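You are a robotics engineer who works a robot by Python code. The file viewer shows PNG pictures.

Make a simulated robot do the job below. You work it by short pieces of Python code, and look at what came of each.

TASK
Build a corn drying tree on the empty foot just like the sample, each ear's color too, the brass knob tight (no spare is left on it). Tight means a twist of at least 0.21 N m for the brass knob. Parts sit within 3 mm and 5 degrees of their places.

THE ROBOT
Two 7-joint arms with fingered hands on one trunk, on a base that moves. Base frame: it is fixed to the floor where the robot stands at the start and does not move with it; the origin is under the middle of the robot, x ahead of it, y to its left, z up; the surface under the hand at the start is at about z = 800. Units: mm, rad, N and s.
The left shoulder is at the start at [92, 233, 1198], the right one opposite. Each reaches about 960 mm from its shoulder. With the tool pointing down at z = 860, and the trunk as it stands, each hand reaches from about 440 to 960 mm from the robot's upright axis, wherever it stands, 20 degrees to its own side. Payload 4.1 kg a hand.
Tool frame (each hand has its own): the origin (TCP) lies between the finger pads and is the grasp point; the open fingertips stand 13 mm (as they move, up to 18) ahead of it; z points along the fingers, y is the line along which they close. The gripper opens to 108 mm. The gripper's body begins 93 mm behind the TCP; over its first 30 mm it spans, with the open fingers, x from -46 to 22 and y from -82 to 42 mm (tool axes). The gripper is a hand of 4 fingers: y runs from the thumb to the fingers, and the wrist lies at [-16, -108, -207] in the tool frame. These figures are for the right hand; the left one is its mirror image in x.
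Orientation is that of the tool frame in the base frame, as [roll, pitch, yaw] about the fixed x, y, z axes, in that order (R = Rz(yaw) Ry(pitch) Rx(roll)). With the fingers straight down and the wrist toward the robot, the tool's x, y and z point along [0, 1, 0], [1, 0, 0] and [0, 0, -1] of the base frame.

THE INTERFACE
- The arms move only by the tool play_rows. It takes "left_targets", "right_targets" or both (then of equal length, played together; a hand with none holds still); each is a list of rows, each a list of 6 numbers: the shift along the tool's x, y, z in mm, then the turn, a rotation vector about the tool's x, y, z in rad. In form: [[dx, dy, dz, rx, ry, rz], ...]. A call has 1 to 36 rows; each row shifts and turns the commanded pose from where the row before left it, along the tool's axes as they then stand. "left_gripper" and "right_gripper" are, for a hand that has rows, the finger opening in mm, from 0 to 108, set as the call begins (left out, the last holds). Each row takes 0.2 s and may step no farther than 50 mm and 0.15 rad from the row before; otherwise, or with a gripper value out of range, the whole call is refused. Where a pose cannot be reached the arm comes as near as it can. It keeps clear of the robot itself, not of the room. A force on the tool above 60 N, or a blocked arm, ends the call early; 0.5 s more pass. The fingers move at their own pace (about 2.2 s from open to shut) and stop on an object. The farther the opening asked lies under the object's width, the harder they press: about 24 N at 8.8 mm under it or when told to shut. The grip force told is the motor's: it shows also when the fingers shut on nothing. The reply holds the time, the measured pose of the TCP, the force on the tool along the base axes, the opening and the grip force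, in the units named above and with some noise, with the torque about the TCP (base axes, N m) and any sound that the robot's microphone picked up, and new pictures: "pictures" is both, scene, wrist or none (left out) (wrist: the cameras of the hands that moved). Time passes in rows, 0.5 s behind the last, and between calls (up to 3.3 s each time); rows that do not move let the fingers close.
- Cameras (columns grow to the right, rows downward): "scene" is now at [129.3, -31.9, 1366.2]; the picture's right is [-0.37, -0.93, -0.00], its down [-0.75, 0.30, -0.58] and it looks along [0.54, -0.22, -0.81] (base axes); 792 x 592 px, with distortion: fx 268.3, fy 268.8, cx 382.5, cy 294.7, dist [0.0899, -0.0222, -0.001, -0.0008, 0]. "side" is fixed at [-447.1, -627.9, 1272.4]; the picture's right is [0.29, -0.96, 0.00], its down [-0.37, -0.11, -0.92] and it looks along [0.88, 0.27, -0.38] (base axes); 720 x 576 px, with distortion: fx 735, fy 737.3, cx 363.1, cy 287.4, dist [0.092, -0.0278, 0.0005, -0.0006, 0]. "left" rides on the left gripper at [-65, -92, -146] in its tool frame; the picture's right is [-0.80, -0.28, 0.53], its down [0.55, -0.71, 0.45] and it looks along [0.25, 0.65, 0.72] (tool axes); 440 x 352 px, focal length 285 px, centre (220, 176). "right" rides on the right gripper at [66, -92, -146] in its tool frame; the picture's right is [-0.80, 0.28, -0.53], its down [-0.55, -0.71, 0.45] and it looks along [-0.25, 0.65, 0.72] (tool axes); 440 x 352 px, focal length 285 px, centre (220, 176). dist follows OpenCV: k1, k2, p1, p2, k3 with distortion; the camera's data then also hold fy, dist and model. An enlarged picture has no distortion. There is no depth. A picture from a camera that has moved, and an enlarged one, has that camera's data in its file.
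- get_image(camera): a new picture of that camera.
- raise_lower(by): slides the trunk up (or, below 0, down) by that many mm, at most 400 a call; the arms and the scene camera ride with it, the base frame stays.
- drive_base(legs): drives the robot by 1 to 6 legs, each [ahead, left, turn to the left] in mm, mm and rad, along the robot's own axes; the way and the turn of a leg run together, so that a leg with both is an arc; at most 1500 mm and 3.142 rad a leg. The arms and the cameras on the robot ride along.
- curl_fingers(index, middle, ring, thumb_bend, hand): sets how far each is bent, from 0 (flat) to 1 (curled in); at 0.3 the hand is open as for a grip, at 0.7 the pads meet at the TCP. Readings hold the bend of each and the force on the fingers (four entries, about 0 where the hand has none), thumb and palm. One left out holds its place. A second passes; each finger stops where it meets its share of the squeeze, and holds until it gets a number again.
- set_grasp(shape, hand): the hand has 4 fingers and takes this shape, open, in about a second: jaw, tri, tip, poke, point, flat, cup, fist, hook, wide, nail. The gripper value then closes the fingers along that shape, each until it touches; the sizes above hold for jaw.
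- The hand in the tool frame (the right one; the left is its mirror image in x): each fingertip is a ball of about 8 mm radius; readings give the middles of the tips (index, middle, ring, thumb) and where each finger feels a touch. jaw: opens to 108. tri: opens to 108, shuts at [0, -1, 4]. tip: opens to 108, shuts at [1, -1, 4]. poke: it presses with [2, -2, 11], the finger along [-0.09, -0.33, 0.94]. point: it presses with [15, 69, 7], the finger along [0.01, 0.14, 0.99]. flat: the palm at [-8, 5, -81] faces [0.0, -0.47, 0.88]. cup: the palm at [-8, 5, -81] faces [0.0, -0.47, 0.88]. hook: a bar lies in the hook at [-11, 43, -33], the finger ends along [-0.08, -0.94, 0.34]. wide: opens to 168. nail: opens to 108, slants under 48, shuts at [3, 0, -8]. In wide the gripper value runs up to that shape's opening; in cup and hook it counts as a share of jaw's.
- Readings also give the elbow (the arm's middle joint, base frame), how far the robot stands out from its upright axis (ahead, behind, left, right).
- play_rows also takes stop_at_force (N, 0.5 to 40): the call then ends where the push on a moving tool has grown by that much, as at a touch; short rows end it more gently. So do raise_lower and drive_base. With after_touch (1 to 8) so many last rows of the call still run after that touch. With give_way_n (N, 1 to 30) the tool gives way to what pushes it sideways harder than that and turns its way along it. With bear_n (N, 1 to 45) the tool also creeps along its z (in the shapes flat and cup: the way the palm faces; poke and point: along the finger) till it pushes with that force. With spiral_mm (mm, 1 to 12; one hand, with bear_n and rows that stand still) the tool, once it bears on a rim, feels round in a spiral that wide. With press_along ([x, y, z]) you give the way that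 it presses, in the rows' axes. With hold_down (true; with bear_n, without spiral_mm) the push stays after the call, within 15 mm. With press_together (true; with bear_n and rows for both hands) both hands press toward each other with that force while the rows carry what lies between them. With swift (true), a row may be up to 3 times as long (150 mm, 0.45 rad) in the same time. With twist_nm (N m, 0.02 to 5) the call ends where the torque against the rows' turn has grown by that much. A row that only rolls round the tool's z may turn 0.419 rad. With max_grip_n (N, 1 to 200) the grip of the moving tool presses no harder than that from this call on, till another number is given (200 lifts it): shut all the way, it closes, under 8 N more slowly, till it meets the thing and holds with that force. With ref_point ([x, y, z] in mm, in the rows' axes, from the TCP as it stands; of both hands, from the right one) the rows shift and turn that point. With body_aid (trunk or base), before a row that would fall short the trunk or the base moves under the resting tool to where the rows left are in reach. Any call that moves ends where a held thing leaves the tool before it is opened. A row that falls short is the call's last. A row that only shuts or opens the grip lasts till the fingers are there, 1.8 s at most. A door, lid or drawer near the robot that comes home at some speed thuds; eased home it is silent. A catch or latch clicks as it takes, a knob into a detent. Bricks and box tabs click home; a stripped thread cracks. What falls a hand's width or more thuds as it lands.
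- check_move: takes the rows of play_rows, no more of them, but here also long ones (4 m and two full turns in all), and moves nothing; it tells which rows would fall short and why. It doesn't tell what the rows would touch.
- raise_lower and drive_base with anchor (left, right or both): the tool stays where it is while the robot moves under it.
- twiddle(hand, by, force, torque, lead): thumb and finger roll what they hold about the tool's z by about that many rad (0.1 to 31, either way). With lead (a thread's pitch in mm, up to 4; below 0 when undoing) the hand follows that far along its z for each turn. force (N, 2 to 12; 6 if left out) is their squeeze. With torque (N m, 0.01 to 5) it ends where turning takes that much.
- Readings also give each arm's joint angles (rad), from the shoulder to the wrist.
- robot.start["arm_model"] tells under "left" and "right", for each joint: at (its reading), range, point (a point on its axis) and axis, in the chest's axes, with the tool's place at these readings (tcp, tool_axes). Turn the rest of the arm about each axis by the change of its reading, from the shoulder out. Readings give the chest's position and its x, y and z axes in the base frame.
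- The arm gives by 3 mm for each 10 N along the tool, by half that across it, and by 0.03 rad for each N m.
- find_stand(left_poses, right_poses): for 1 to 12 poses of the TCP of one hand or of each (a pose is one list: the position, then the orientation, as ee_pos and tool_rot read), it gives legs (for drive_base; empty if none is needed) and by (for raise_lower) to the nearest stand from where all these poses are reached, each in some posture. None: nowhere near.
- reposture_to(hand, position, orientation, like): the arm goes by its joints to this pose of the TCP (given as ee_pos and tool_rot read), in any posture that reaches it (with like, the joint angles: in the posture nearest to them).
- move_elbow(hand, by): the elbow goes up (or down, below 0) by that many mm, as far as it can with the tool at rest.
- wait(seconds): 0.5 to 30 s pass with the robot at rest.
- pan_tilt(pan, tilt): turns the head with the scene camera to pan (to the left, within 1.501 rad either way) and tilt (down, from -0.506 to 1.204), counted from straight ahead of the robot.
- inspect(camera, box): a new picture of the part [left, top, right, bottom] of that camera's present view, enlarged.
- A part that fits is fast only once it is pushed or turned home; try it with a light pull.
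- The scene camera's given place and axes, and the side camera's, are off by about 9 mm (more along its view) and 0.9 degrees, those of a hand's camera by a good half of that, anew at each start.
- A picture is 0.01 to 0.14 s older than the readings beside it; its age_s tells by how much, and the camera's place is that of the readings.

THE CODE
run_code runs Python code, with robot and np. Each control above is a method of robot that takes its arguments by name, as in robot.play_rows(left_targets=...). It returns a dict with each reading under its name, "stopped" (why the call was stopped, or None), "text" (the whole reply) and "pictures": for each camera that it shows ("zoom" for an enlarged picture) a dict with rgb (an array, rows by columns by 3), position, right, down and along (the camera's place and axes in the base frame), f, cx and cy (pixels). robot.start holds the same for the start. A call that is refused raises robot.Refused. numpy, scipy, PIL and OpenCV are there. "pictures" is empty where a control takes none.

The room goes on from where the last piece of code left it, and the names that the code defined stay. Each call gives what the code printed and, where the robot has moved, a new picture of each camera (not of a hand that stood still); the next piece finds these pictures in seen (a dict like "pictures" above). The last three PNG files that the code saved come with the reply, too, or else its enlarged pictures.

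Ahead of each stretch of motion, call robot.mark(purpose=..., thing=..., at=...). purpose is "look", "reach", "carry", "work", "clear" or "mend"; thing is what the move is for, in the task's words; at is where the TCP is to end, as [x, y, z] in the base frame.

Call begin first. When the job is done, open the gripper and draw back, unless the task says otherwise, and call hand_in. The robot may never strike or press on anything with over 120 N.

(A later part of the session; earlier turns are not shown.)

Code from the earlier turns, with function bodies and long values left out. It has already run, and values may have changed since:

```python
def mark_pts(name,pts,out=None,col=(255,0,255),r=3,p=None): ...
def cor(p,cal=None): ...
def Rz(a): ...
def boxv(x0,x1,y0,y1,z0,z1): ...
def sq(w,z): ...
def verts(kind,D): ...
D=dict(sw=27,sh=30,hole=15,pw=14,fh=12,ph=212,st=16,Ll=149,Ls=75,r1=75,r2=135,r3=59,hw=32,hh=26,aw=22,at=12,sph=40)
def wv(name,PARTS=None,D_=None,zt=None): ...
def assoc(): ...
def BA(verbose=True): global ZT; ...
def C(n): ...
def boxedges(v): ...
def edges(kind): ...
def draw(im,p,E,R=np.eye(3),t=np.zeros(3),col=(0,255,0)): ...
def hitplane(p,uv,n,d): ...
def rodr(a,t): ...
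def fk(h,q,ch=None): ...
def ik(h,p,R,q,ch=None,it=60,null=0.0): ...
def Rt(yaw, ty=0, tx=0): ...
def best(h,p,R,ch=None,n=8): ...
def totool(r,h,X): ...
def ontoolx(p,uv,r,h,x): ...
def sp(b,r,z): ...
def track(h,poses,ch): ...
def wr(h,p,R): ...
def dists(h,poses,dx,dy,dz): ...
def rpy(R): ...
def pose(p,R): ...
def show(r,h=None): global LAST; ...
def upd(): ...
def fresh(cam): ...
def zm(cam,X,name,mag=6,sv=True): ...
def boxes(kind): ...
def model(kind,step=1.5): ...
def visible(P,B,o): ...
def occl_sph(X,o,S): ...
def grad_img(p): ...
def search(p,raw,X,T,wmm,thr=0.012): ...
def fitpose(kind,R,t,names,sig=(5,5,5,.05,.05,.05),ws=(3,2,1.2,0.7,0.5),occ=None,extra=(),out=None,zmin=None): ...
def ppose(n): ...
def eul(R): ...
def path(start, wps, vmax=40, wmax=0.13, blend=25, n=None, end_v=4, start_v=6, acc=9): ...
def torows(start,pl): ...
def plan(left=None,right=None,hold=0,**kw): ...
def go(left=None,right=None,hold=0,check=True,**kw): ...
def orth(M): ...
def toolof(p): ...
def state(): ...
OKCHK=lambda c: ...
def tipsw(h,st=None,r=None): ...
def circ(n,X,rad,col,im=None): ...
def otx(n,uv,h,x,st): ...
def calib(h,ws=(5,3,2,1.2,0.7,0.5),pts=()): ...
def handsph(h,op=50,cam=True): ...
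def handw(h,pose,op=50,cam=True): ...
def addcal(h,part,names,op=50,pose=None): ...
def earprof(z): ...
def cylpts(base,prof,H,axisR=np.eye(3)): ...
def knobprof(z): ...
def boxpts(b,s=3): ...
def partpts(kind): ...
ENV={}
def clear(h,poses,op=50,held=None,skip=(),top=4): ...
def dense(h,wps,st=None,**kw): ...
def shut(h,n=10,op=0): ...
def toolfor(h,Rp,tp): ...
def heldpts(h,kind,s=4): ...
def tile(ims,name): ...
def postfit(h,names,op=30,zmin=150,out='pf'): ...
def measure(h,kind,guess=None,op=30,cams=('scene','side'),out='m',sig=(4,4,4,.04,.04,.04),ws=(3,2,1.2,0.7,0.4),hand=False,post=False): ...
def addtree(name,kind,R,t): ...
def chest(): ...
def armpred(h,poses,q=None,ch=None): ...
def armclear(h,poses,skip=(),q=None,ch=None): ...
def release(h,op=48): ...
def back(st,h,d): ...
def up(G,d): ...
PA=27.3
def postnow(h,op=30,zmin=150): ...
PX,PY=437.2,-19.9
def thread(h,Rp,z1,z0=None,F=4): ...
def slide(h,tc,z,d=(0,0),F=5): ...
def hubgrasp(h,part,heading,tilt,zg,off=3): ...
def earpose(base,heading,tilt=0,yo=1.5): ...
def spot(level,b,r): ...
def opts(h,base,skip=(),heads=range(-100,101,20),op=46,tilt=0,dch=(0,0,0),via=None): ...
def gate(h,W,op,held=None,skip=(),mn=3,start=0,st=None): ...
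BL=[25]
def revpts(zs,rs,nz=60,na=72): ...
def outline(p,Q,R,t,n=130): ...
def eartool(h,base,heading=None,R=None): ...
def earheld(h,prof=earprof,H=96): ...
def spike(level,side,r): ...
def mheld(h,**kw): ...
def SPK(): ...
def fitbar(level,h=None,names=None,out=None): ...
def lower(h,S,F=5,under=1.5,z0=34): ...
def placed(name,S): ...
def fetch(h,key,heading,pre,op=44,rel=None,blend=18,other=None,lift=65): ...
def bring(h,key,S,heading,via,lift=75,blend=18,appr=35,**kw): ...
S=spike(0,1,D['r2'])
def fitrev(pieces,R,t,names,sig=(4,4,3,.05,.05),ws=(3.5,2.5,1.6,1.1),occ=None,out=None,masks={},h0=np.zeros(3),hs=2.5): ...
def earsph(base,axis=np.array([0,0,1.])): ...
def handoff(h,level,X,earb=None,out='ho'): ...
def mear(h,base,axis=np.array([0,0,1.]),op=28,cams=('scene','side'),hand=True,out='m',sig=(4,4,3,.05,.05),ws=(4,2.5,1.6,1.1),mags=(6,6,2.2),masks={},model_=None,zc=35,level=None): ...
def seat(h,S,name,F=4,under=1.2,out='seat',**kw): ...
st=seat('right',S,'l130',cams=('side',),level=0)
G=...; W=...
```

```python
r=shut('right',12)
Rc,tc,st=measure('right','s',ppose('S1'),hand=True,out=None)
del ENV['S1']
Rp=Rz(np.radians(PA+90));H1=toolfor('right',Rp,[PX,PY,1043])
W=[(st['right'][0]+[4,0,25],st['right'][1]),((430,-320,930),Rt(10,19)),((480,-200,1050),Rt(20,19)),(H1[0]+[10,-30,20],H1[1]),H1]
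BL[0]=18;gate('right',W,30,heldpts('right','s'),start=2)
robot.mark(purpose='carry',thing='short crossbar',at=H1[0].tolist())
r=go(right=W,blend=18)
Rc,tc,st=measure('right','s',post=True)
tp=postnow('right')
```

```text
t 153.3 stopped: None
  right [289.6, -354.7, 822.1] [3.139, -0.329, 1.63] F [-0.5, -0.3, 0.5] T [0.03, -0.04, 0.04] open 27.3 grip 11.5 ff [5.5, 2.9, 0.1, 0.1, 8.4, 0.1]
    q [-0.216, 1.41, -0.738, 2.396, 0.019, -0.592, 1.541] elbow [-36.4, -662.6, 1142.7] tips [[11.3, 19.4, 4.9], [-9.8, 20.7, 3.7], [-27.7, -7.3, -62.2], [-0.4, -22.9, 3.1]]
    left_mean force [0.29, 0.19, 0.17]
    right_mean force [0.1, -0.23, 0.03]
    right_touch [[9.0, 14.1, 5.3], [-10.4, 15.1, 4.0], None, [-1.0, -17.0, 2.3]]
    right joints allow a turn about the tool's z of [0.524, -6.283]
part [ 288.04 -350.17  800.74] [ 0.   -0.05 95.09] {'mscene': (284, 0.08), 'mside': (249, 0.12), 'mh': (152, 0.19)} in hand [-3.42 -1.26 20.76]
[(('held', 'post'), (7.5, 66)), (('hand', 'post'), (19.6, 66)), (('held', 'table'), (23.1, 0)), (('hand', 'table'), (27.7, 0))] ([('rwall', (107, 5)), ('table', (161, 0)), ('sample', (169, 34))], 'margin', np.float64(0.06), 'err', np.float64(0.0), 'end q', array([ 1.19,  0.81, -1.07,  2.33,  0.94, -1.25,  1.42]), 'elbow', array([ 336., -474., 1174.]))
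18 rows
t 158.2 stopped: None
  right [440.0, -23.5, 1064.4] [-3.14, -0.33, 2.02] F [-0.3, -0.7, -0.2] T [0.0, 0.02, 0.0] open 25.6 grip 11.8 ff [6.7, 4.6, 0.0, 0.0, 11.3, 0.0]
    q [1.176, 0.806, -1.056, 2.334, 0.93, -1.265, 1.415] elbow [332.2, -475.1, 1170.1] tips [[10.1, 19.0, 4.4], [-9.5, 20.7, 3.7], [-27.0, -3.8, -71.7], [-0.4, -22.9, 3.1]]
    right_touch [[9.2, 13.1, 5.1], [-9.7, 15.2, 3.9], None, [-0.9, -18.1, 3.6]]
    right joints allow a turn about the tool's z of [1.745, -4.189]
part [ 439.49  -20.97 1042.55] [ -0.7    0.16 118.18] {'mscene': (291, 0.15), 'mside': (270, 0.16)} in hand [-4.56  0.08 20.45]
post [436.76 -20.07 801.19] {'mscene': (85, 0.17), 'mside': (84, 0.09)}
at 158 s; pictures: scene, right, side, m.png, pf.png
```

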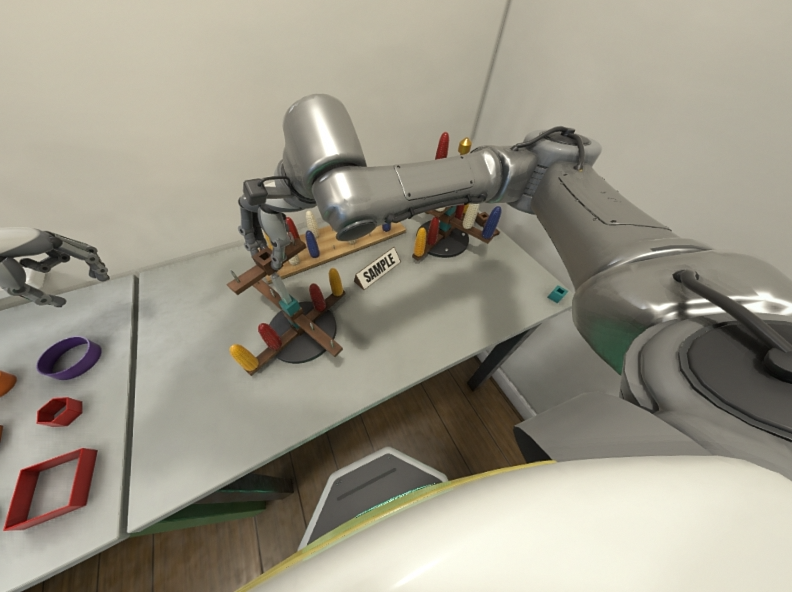

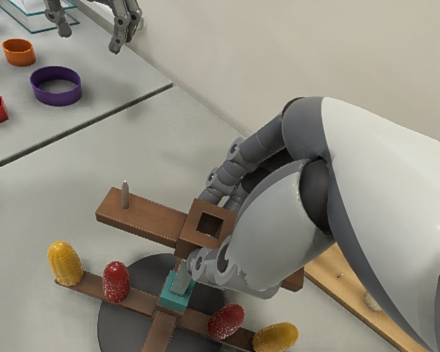

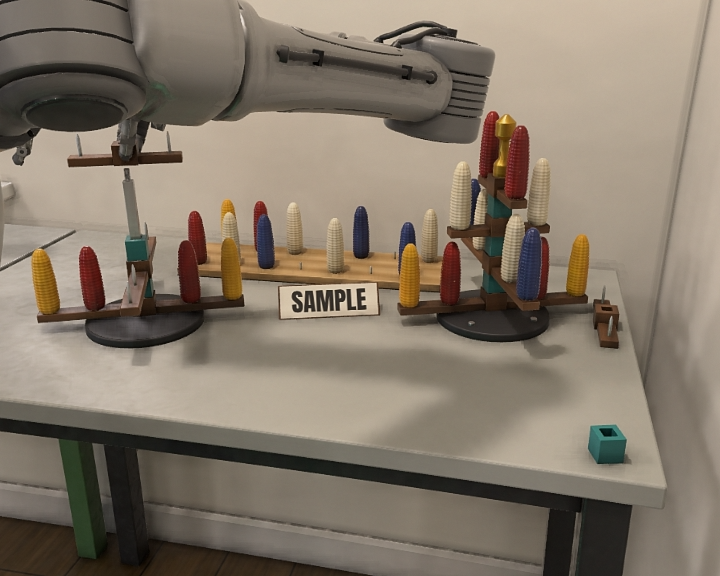

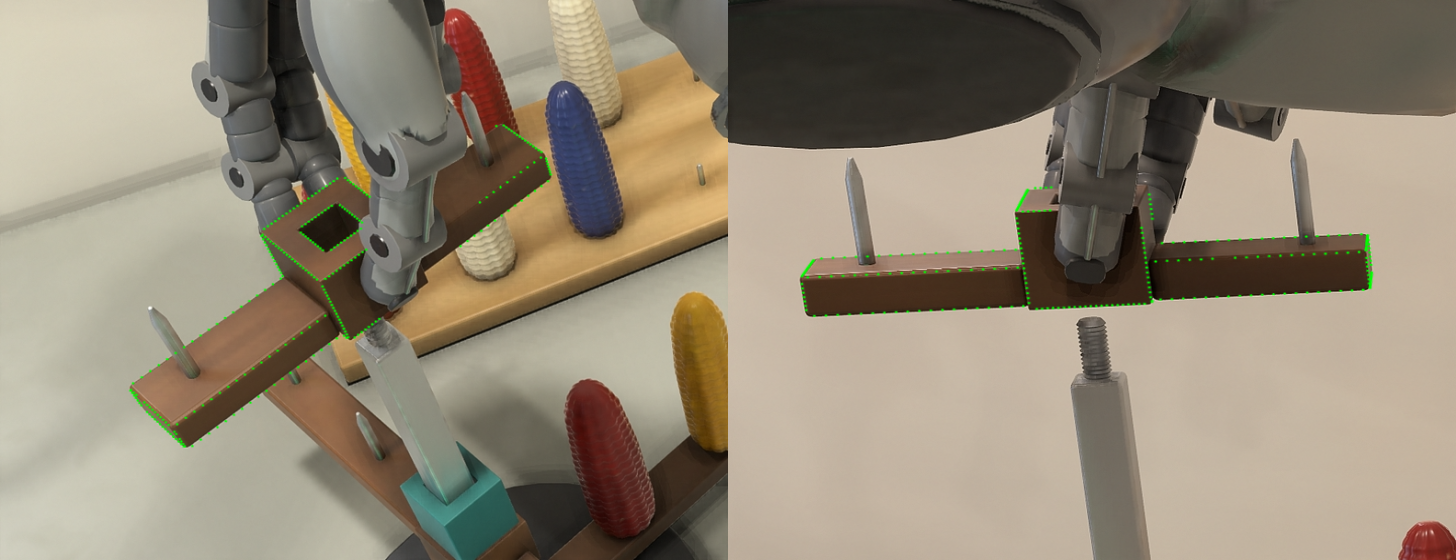

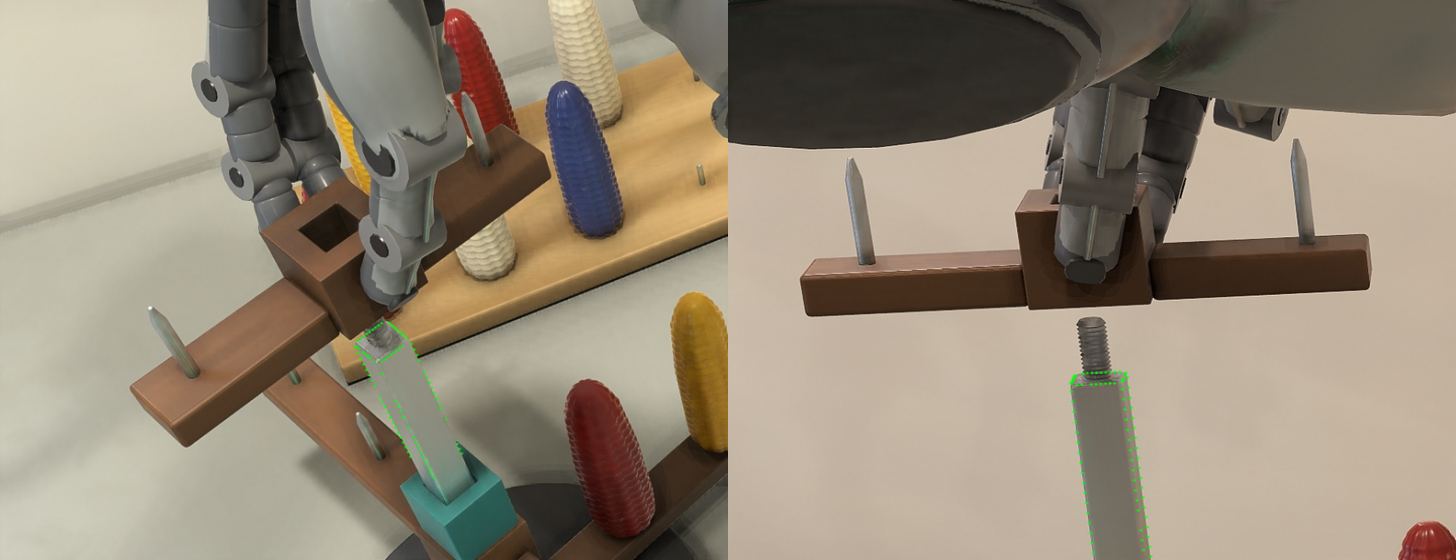

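```python
PX,PY=437.1,-20.0
r=thread('right',Rp,932.7,F=5)
Rc,tc,st=measure('right','s',post=True)
addtree('bar3','s',Rz(np.radians(PA+90)),[PX,PY,934.7])
for hd in(21.7,-68.3):
  G=hubgrasp('right','B',hd,0,21,off=0)
  W=[back(st,'right',75),((490,-170,1020),Rt(25,12)),((400,-480,940),Rt((hd+21)/2,3)),(G[0]+[5,15,65],G[1]),up(G,25),G]
  dd=dense('right',W,blend=18);print(hd,clear('right',dd,46),armclear('right',dd[::2]))
```

```text
23 rows
t 163.3 stopped: None
  right [438.4, -21.9, 955.8] [-3.127, -0.328, 2.0] F [1.5, -0.6, 3.4] T [0.01, -0.04, 0.02] open 24.8 grip 12.0 ff [7.1, 4.9, 0.0, 0.1, 12.1, 0.1]
    q [0.99, 0.744, -1.187, 2.262, 0.672, -1.185, 1.395] elbow [310.2, -472.7, 1095.6] tips [[10.1, 19.0, 4.4], [-10.2, 20.3, 4.2], [-27.0, -3.8, -71.7], [-0.8, -24.0, 2.7]]
    right_touch [[9.0, 13.9, 4.8], [-10.1, 14.9, 3.3], None, [-1.0, -18.4, 3.8]]
    right joints allow a turn about the tool's z of [1.745, -0.873]
part [437.28 -19.17 935.  ] [ -0.39  -0.07 117.55] {'mscene': (256, 0.14), 'mside': (267, 0.11)} in hand [-5.54  0.14 20.47]
21.7 [(('hand', 'Tbar3'), (5.2, 0)), (('hand', 'table'), (5.8, 103)), (('hand', 'B'), (7.8, 102)), (('hand', 'post'), (14.5, 1))] ([('rwall', (32, 51)), ('post', (120, 0)), ('Tbar3', (152, 0))], 'margin', np.float64(0.0), 'err', np.float64(5.2), 'end q', array([-0.4 ,  1.86, -0.42,  1.74,  2.86, -0.3 , -1.39]), 'elbow', array([   0., -662., 1311.]))
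-68.3 [(('hand', 'Tbar3'), (5.2, 0)), (('hand', 'table'), (5.8, 105)), (('hand', 'B'), (6.8, 105)), (('hand', 'post'), (14.5, 1))] ([('rwall', (108, 32)), ('post', (120, 0)), ('Tbar3', (152, 0))], 'margin', np.float64(0.05), 'err', np.float64(0.0), 'end q', array([ 0.16,  1.82, -1.18,  2.16,  0.36, -0.99,  2.44]), 'elbow', array([  13., -666., 1290.]))
at 163 s; pictures: scene, right, side, m.png
```

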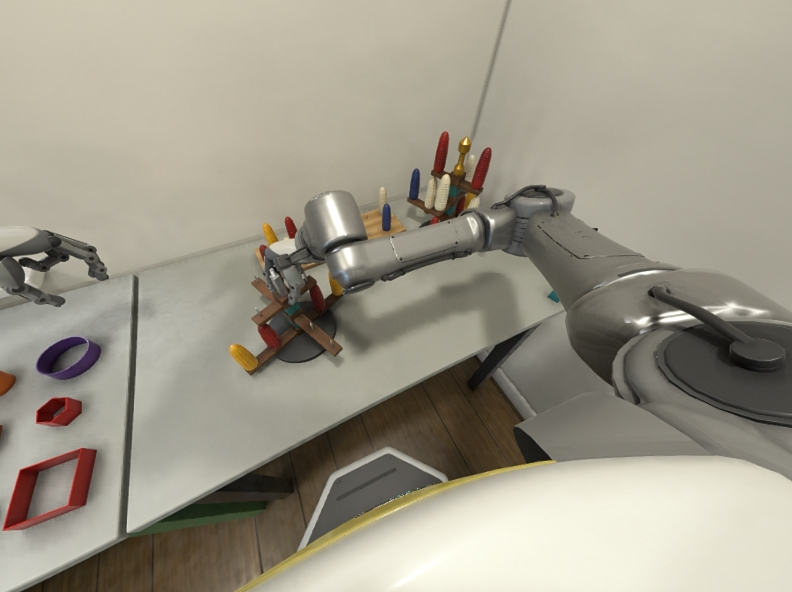

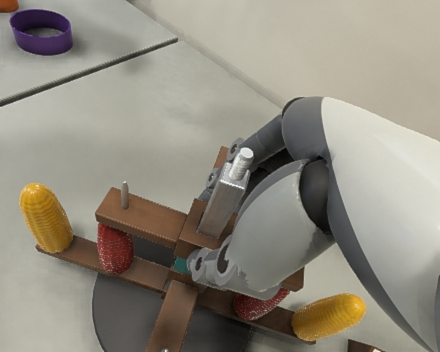

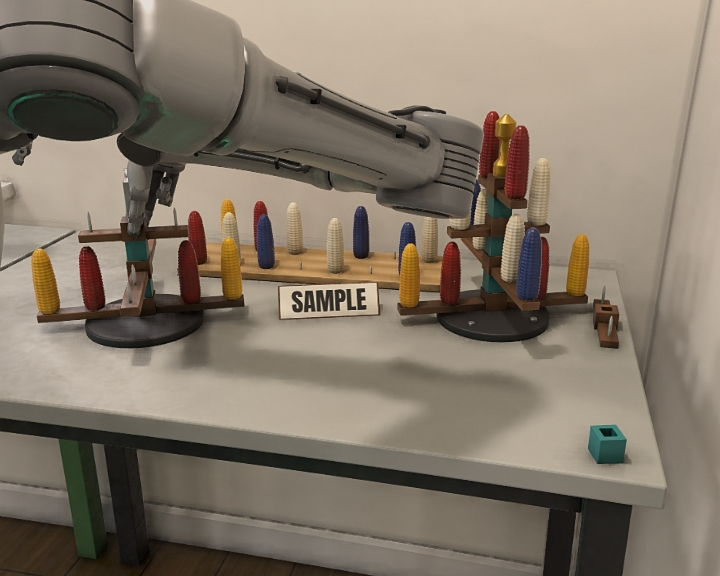

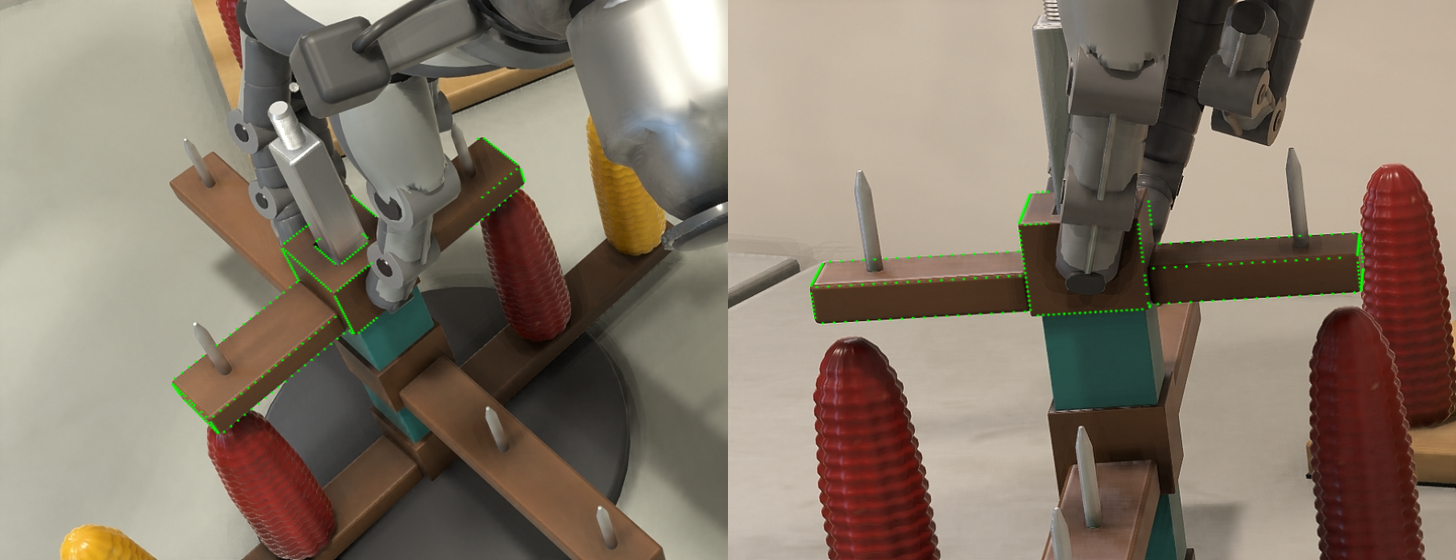

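```python
G=hubgrasp('right','B',-68.3,0,21,off=0)
W=[back(st,'right',75),((510,-170,1020),Rt(22,12)),((440,-440,960),Rt(-10,5)),((350,-630,900),Rt(-50)),up(G,45),G]
BL[0]=20;gate('right',W,46)
robot.mark(purpose='clear',thing='short crossbar',at=W[0][0].tolist())
release('right',47)
robot.mark(purpose='reach',thing='teal spacer',at=G[0].tolist())
r=go(right=W,blend=20)
print(state()['right'][0]-G[0])
```

```text
[(('hand', 'Tbar3'), (5.2, 0)), (('hand', 'table'), (5.8, 106)), (('hand', 'B'), (6.7, 105)), (('hand', 'post'), (14.5, 1))] ([('rwall', (108, 32)), ('post', (120, 0)), ('Tbar3', (152, 0))], 'margin', np.float64(0.12), 'err', np.float64(0.0), 'end q', array([ 0.15,  1.8 , -1.17,  2.14,  0.35, -0.99,  2.44]), 'elbow', array([  13., -667., 1282.]))
25 rows
t 171.4 stopped: None
  right [279.1, -682.9, 816.9] [-3.14, -0.003, 0.375] F [-0.1, -0.2, 0.0] T [0.01, -0.02, -0.03] open 46.3 grip 0.0 ff [0.0, 0.0, 0.1, 0.0, 0.0, 0.0]
    q [0.101, 1.782, -1.117, 2.129, 0.346, -0.993, 2.438] elbow [9.7, -670.9, 1280.6] tips [[9.8, 31.8, 5.3], [-10.7, 31.0, 3.8], [-26.6, -8.4, -60.2], [-2.9, -31.7, 3.7]]
    right joints allow a turn about the tool's z of [1.222, -0.698]
[-0.57 -1.18 -2.86]
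at 171 s; pictures: scene, right, side
```

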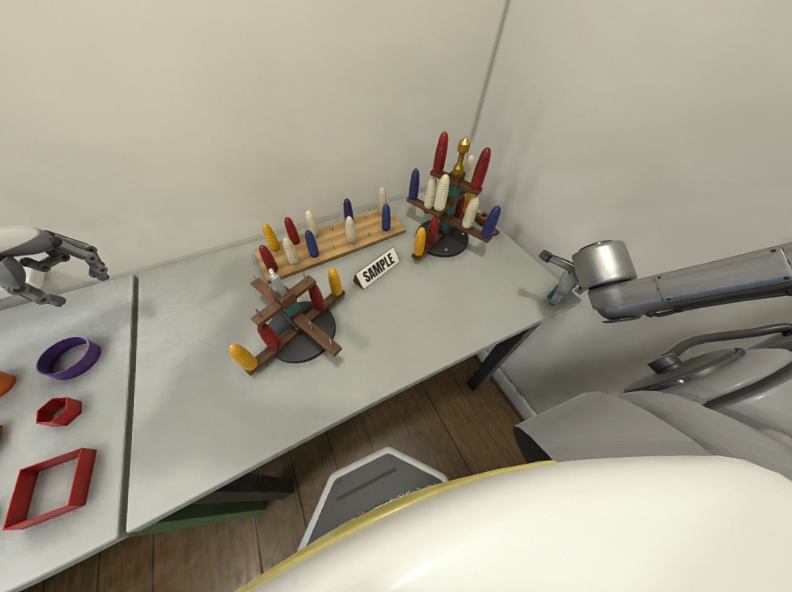

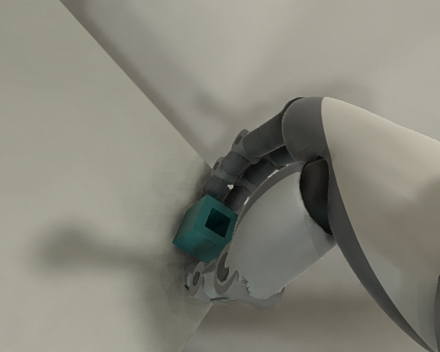

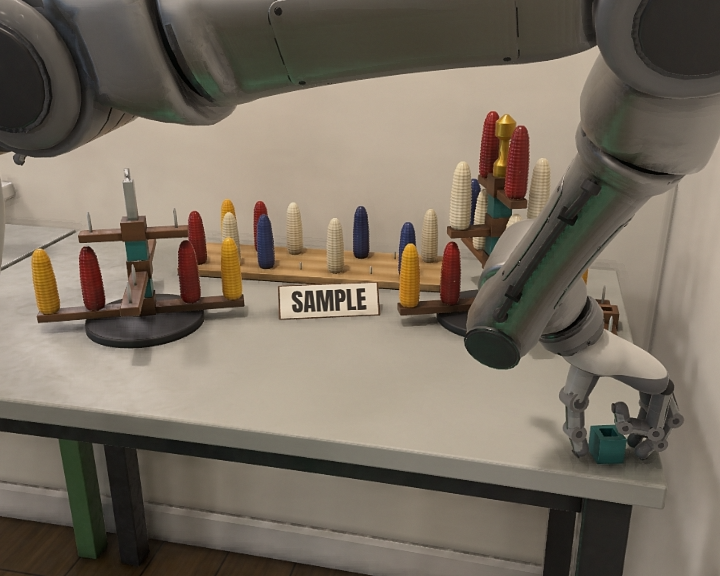

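```python
r=shut('right',10)
Rg,tg=ppose('B')
Rc,tc,st=measure('right','sp',(Rg@Rz(-np.pi/2),tg),op=26,cams=('side',),hand=True,out=None)
del ENV['B']
Rp=Rz(np.radians(PA));H1=toolfor('right',Rp,[PX,PY,1043])
W=[up(st['right'],45),((370,-600,920),Rt(-45)),((480,-350,1010),Rt(5)),((490,-130,1075),Rt(22)),(H1[0]+[8,-15,18],H1[1]),H1]
BL[0]=20;gate('right',W,28,heldpts('right','sp'),start=2)
robot.mark(purpose='carry',thing='teal spacer',at=H1[0].tolist())
r=go(right=W,blend=20)
Rc,tc,st=measure('right','sp',op=26,post=True)
```

```text
t 172.7 stopped: None
  right [279.2, -682.9, 817.2] [-3.14, -0.003, 0.375] F [0.6, 0.3, 0.8] T [0.04, 0.0, 0.01] open 22.2 grip 10.1 ff [1.7, 1.2, 0.0, 0.0, 2.9, 0.1]
    q [0.101, 1.782, -1.117, 2.129, 0.347, -0.993, 2.438] elbow [9.7, -670.9, 1280.6] tips [[9.1, 17.1, 5.1], [-9.2, 17.8, 5.5], [-26.6, -8.4, -60.2], [-1.6, -24.3, 3.6]]
    left_mean force [0.1, -0.08, 0.09]
    right_mean force [-0.25, -0.05, 0.1]
    right_touch [[9.2, 9.7, 5.4], [-10.0, 11.4, 5.2], None, [-0.9, -17.2, 2.8]]
    right joints allow a turn about the tool's z of [1.222, -0.698]
part [ 280.52 -679.58  800.39] [ -0.47   0.04 -65.68] {'mside': (98, 0.12), 'mh': (150, 0.06)} in hand [ 2.55 -2.97 17.9 ]
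[(('held', 'post'), (7.5, 100)), (('hand', 'post'), (16.5, 100)), (('held', 'table'), (23.6, 0)), (('hand', 'table'), (27.1, 0))] ([('rwall', (106, 18)), ('sample', (172, 51)), ('table', (175, 0))], 'margin', np.float64(0.11), 'err', np.float64(0.0), 'end q', array([ 1.29,  0.66, -1.13,  2.31,  0.87, -1.6 ,  1.39]), 'elbow', array([ 367., -415., 1185.]))
24 rows
t 178.8 stopped: None
  right [440.3, -20.8, 1061.3] [-3.14, -0.008, 2.003] F [0.8, -0.4, -0.9] T [0.02, 0.02, 0.0] open 21.0 grip 9.8 ff [5.1, 4.9, 0.0, 0.0, 9.8, 0.0]
    q [1.302, 0.672, -1.14, 2.327, 0.869, -1.595, 1.403] elbow [364.8, -416.6, 1190.2] tips [[9.6, 14.6, 5.0], [-9.1, 16.9, 4.8], [-26.7, -4.1, -70.4], [-1.3, -23.0, 3.8]]
    right_touch [[10.2, 10.2, 4.3], [-9.9, 12.0, 3.4], None, [-1.4, -16.3, 3.1]]
    right joints allow a turn about the tool's z of [1.571, -4.189]
part [ 437.39  -19.88 1043.19] [ 0.2   0.22 28.17] {'mscene': (115, 0.13), 'mside': (112, 0.09)} in hand [ 2.38 -1.95 17.52]
at 179 s; pictures: scene, right, side, m.png
```

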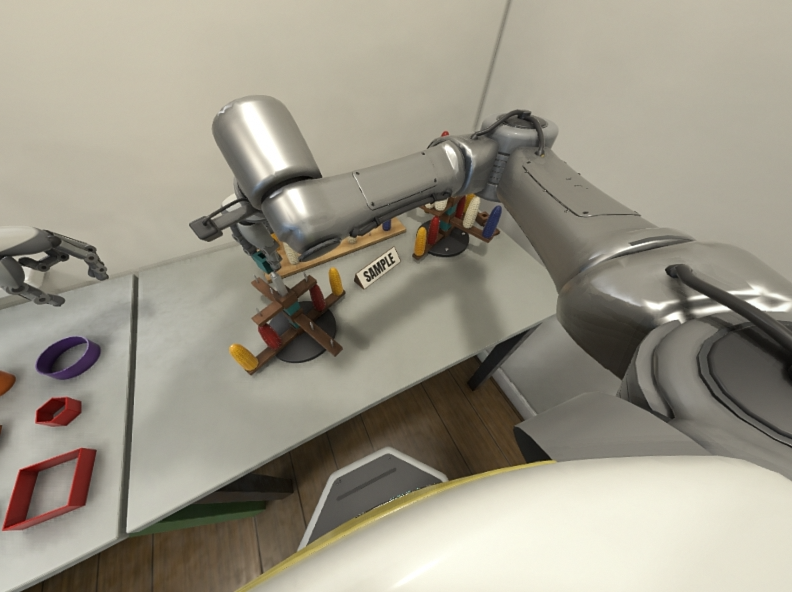

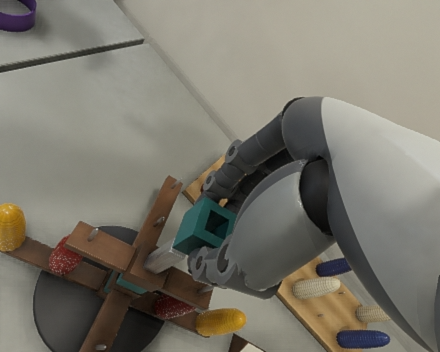

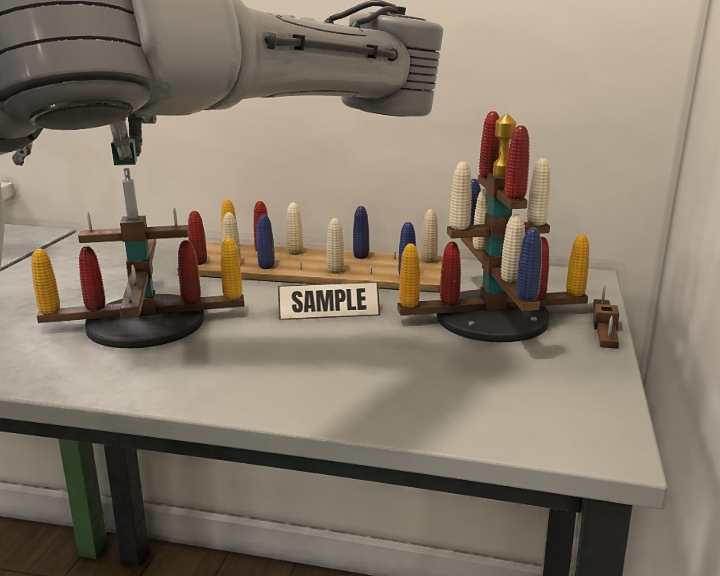

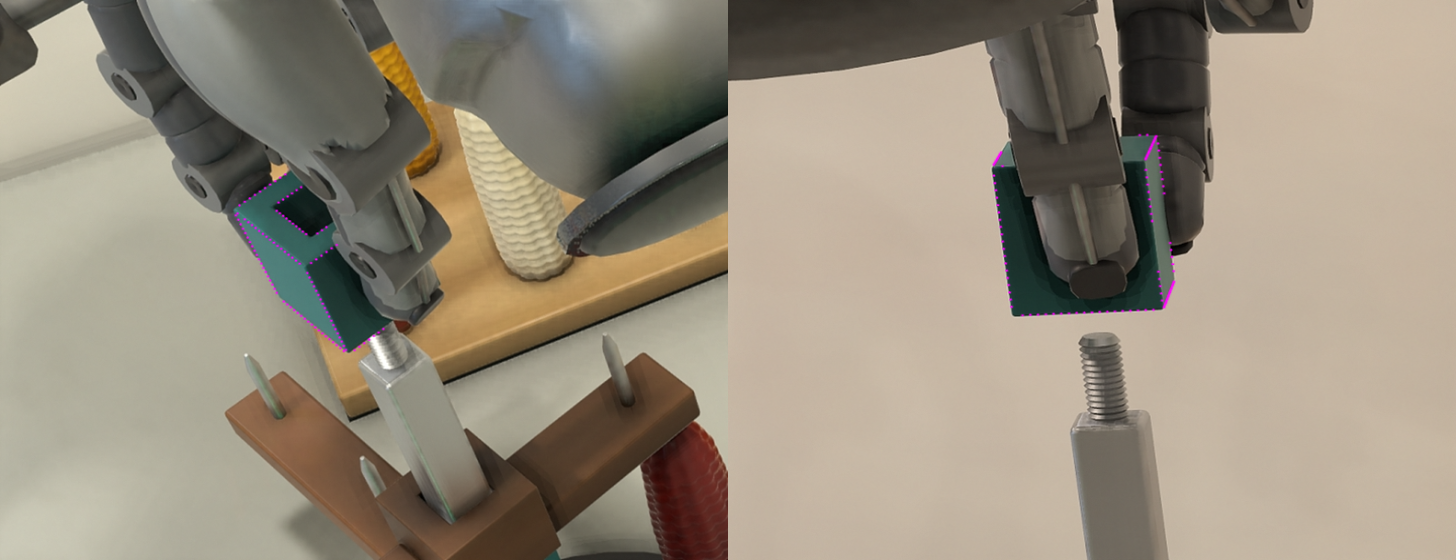

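```python
r=thread('right',Rp,960.6,F=5)
Rc,tc,st=measure('right','sp',op=26,post=True)
addtree('sp3','sp',Rz(np.radians(PA)),[PX,PY,962.7])
print('R f130');opts('right',spike(1,1,D['r2']),(),range(0,101,20),op=44)
print('R f68');opts('right',spike(1,1,D['r1']),(),range(60,141,15),op=44)
print('L f68');opts('left',spike(1,1,D['r1']),(),range(-90,-29,15),op=44)
print('L n68');opts('left',spike(1,-1,D['r1']),(),range(-135,-44,15),op=44)
print('L n130');opts('left',spike(1,-1,D['r2']),(),range(-150,-89,15),op=44)
```

```text
17 rows
t 183.2 stopped: stopped in row 17 (right hand): the force on the tool changed by as much as was asked; the commanded pose now lies on the row's line, as far along as the tool got
  right [439.1, -21.7, 980.0] [3.139, -0.005, 1.983] F [1.0, -1.9, 1.3] T [0.0, 0.0, 0.0] open 21.1 grip 9.6 ff [5.4, 5.0, 0.1, 0.0, 10.1, 0.1]
    q [1.175, 0.637, -1.283, 2.29, 0.642, -1.536, 1.426] elbow [350.1, -420.1, 1136.6] tips [[9.9, 15.3, 4.5], [-9.1, 16.9, 4.8], [-26.7, -4.1, -70.4], [-1.3, -23.0, 3.8]]
    right_touch [[10.1, 10.4, 3.8], [-9.8, 11.4, 4.3], None, [-1.1, -16.7, 3.1]]
    right joints allow a turn about the tool's z of [1.396, -4.363]
    stopped in row 17 (right hand) the force on the tool changed by as much as was asked; the commanded pose now lies on the row's line, as far along as the tool got
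part [436.88 -19.41 962.81] [ 0.14 -0.12 27.26] {'mscene': (105, 0.06), 'mside': (107, 0.05)} in hand [ 2.31 -2.43 17.38]
R f130
   0 Tbar2 30.9 mg 0.37 err 0 [ 1.28  0.37 -1.29  1.78  0.67 -1.61  1.61] [ 380. -311. 1141.]
   20 Tbar2 30.7 mg 0.6 err 0 [ 1.26  0.45 -1.28  1.82  0.71 -1.37  1.3 ] [ 377. -344. 1144.]
   40 Tbar2 30.7 mg 0.62 err 0 [ 1.27  0.52 -1.26  1.82  0.85 -1.15  0.93] [ 375. -368. 1157.]
   60 Tbar2 30.4 mg 0.67 err 0 [ 1.27  0.54 -1.27  1.75  1.07 -0.95  0.48] [ 373. -376. 1156.]
   80 Tbar2 30.0 mg 0.68 err 0 [ 1.32  0.54 -1.22  1.65  1.46 -0.94 -0.07] [ 379. -369. 1178.]
   100 Tbar2 29.5 mg 0.69 err 0 [ 1.35  0.48 -1.14  1.47  1.75 -1.1  -0.59] [ 385. -343. 1183.]
R f68
   60 Tsp3 7.2 mg 0.5 err 0 [ 1.21  0.65 -1.27  1.98  0.97 -1.    0.61] [ 358. -418. 1149.]
   75 Tsp3 17.7 mg 0.55 err 0 [ 1.27  0.67 -1.25  1.93  1.26 -0.93  0.23] [ 363. -419. 1174.]
   90 Tsp3 28.5 mg 0.59 err 0 [ 1.27  0.64 -1.23  1.83  1.51 -0.93 -0.19] [ 367. -408. 1172.]
   105 Tbar2 29.3 mg 0.61 err 0 [ 1.3   0.59 -1.16  1.71  1.75 -1.07 -0.57] [ 374. -390. 1180.]
   120 Tbar2 28.9 mg 0.63 err 0 [ 1.31  0.52 -1.12  1.58  1.88 -1.23 -0.89] [ 379. -364. 1173.]
   135 Tbar3 25.1 mg 0.58 err 0 [ 1.35  0.45 -1.09  1.45  1.98 -1.42 -1.15] [ 386. -335. 1182.]
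L f68
   -90 Tbar3 18.1 mg 0.55 err 0 [ 1.26  0.93 -1.26  1.95  1.71 -0.88 -0.39] [ 324.  402. 1210.]
   -75 Tbar3 28.2 mg 0.45 err 0 [ 1.28  0.97 -1.3   2.06  1.45 -0.81  0.05] [ 316.  416. 1220.]
   -60 Tbar2 29.4 mg 0.37 err 0 [ 1.21  0.97 -1.32  2.13  1.1  -0.84  0.48] [ 310.  420. 1197.]
   -45 Tbar2 29.8 mg 0.32 err 0 [ 1.16  0.94 -1.32  2.17  0.85 -0.98  0.86] [ 309.  417. 1176.]
   -30 Tsp3 25.0 mg 0.29 err 0 [ 1.14  0.9  -1.33  2.2   0.7  -1.16  1.17] [ 315.  406. 1165.]
L n68
   -135 Tsp3 1.7 mg 0.48 err 0 [ 1.32  0.74 -1.2   2.03  1.99 -1.18 -0.92] [ 359.  339. 1205.]
   -120 Tsp3 6.5 mg 0.38 err 0 [ 1.3   0.8  -1.27  2.12  1.83 -0.99 -0.64] [ 349.  361. 1205.]
   -105 Tsp3 15.9 mg 0.28 err 0 [ 1.33  0.87 -1.31  2.23  1.63 -0.86 -0.27] [ 340.  380. 1221.]
   -90 Tsp3 21.9 mg 0.19 err 0 [ 1.27  0.89 -1.38  2.31  1.28 -0.82  0.15] [ 331.  391. 1204.]
   -75 Tsp3 19.3 mg 0.13 err 0 [ 1.24  0.9  -1.36  2.39  1.03 -0.91  0.56] [ 327.  396. 1196.]
   -60 Tsp3 16.0 mg 0.07 err 0 [ 1.15  0.85 -1.39  2.41  0.74 -1.06  0.89] [ 324.  390. 1157.]
   -45 Tsp3 8.5 mg 0.04 err 0 [ 1.14  0.8  -1.41  2.45  0.6  -1.26  1.19] [ 330.  376. 1144.]
L n130
   -150 Tbar2 27.7 mg 0.43 err 0 [ 1.33  0.63 -1.24  2.08  1.99 -1.23 -1.01] [ 373.  298. 1192.]
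   -135 Tbar2 27.9 mg 0.34 err 0 [ 1.35  0.71 -1.25  2.17  1.91 -1.07 -0.74] [ 366.  324. 1210.]
   -120 Tbar2 28.1 mg 0.24 err 0 [ 1.34  0.76 -1.34  2.27  1.68 -0.9  -0.43] [ 357.  344. 1208.]
   -105 Tbar2 28.3 mg 0.15 err 0 [ 1.34  0.82 -1.37  2.37  1.43 -0.83 -0.02] [ 350.  361. 1217.]
   -90 Tbar2 28.7 mg 0.07 err 0 [ 1.26  0.81 -1.41  2.43  1.08 -0.88  0.39] [ 342.  369. 1186.]
at 183 s; pictures: scene, right, side, m.png
```

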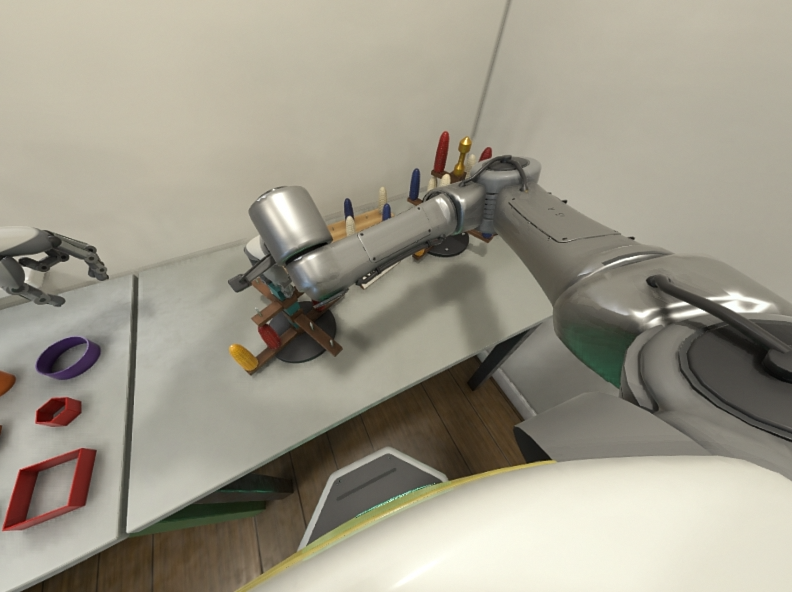

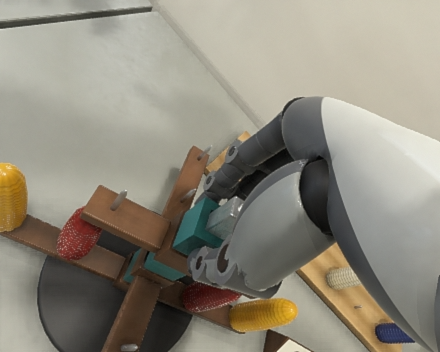

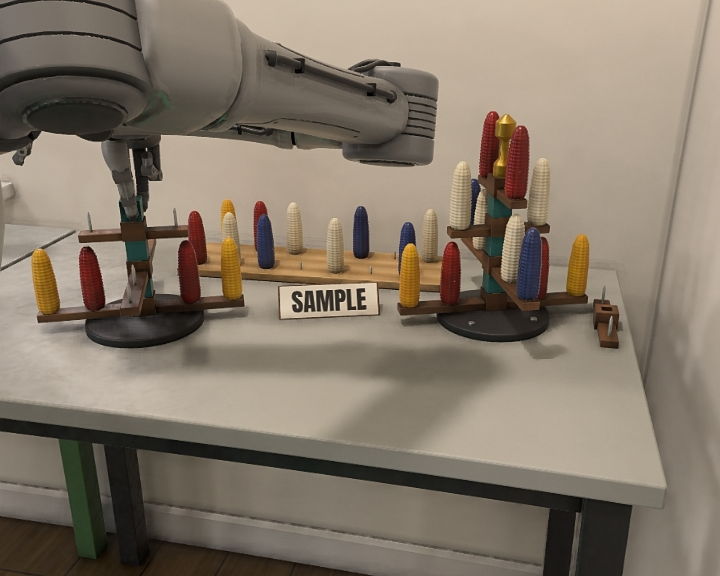

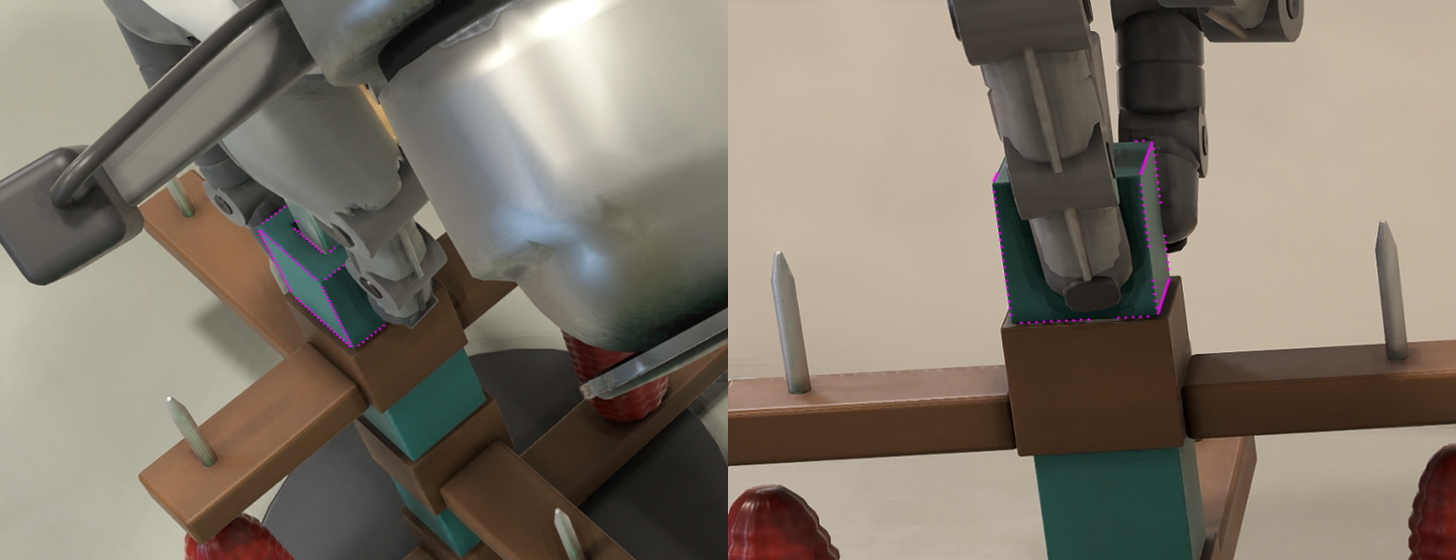

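```python
fetch('right','B4blue',12,[up(st['right'],80),((640,-170,1010),Rt(16))],rel='teal spacer',op=46)
S=spike(1,1,D['r2'])
tc,ax,st=bring('right','B4blue',S,60,[((700,-170,1010),Rt(25)),((600,-10,1030),Rt(52))],lift=105,appr=35,level=1)
```

```text
[(('hand', 'Tsp3'), (5.6, 0)), (('hand', 'post'), (12.9, 4)), (('hand', 'Tbar3'), (14.9, 0)), (('hand', 'back'), (27.9, 64))] ([('sample', (78, 34)), ('post', (133, 0)), ('F4white', (135, 34))], 'margin', np.float64(0.19), 'err', np.float64(0.0), 'end q', array([ 1.14,  0.65, -1.18,  1.12,  0.98, -0.85,  0.62]), 'elbow', array([ 349., -427., 1130.]))
18 rows
t 189.0 stopped: None
  right [766.0, -257.9, 876.2] [-3.139, -0.002, 1.779] F [-0.2, 0.5, -0.3] T [0.0, 0.0, -0.03] open 46.0 grip 0.1 ff [0.0, 0.0, 0.0, 0.0, 0.0, 0.0]
    q [1.133, 0.653, -1.176, 1.127, 0.97, -0.84, 0.632] elbow [342.0, -430.0, 1126.9] tips [[9.2, 31.5, 3.9], [-9.4, 31.2, 3.9], [-26.6, -7.8, -60.7], [-2.4, -30.9, 2.5]]
    right joints allow a turn about the tool's z of [1.222, -0.524]
reach error [-0.61 -0.08 -0.97]
t 190.6 stopped: None
  right [766.3, -257.6, 875.8] [-3.139, -0.002, 1.779] F [-0.9, 0.3, -0.2] T [-0.03, 0.01, 0.04] open 19.2 grip 10.0 ff [4.2, 3.9, 0.1, 0.0, 9.1, 0.1]
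    q [1.133, 0.651, -1.176, 1.126, 0.97, -0.84, 0.63] elbow [343.3, -428.0, 1125.6] tips [[9.5, 15.2, 4.3], [-10.1, 14.3, 3.7], [-26.9, -7.0, -63.4], [-0.6, -20.6, 2.7]]
    left_mean force [-0.02, 0.18, 0.17]
    right_mean force [-0.09, 0.18, 0.25]
    right_touch [[7.7, 8.9, 5.5], [-7.9, 9.1, 5.0], None, [0.5, -14.7, 2.6]]
    right joints allow a turn about the tool's z of [1.222, -0.524]
[(('held', 'Tbar2'), (11.4, 60)), (('hand', 'back'), (31.8, 7)), (('held', 'table'), (37.6, 0)), (('hand', 'F4white'), (39.4, 0))] ([('sample', (76, 0)), ('post', (122, 31)), ('F4white', (134, 0))], 'margin', np.float64(0.72), 'err', np.float64(0.1), 'end q', array([ 1.29,  0.56, -1.19,  1.78,  1.13, -1.03,  0.46]), 'elbow', array([ 377., -377., 1166.]))
16 rows
t 194.3 stopped: None
  right [552.2, 40.2, 987.6] [-3.141, -0.002, 2.618] F [0.1, 0.3, -0.9] T [-0.03, -0.02, 0.04] open 18.4 grip 10.3 ff [5.4, 5.8, 0.0, 0.0, 9.0, 0.1]
    q [1.29, 0.559, -1.19, 1.784, 1.119, -1.031, 0.468] elbow [370.9, -377.9, 1165.7] tips [[10.1, 13.7, 4.0], [-9.2, 15.8, 4.7], [-27.4, -5.1, -70.9], [-0.6, -20.6, 2.7]]
    right_touch [[5.9, 9.7, 4.6], [-8.2, 10.2, 4.9], None, [-0.2, -14.3, 2.8]]
    right joints allow a turn about the tool's z of [3.142, -1.92]
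hand cam offset [-0.6   0.72  1.66] {'hb': (60, 0.11), 'hw': (84, 0.07)}
ear [553.39  38.16 925.43] lean [-0.01  0.12] {'mscene': (112, 0.26, 0.08), 'mside': (53, 0.22, -0.0), 'mh': (75, 0.22, 0.18), 'sd': [0.32, 0.16, 0.22], 'hoff': [-1.0, 0.6, 1.4]} in hand [-1.57 -0.12 61.13] [0.18 0.03]
to spike [-0.87  1.42  0.37]
at 194 s; pictures: scene, right, side, ho.png, m.png
```

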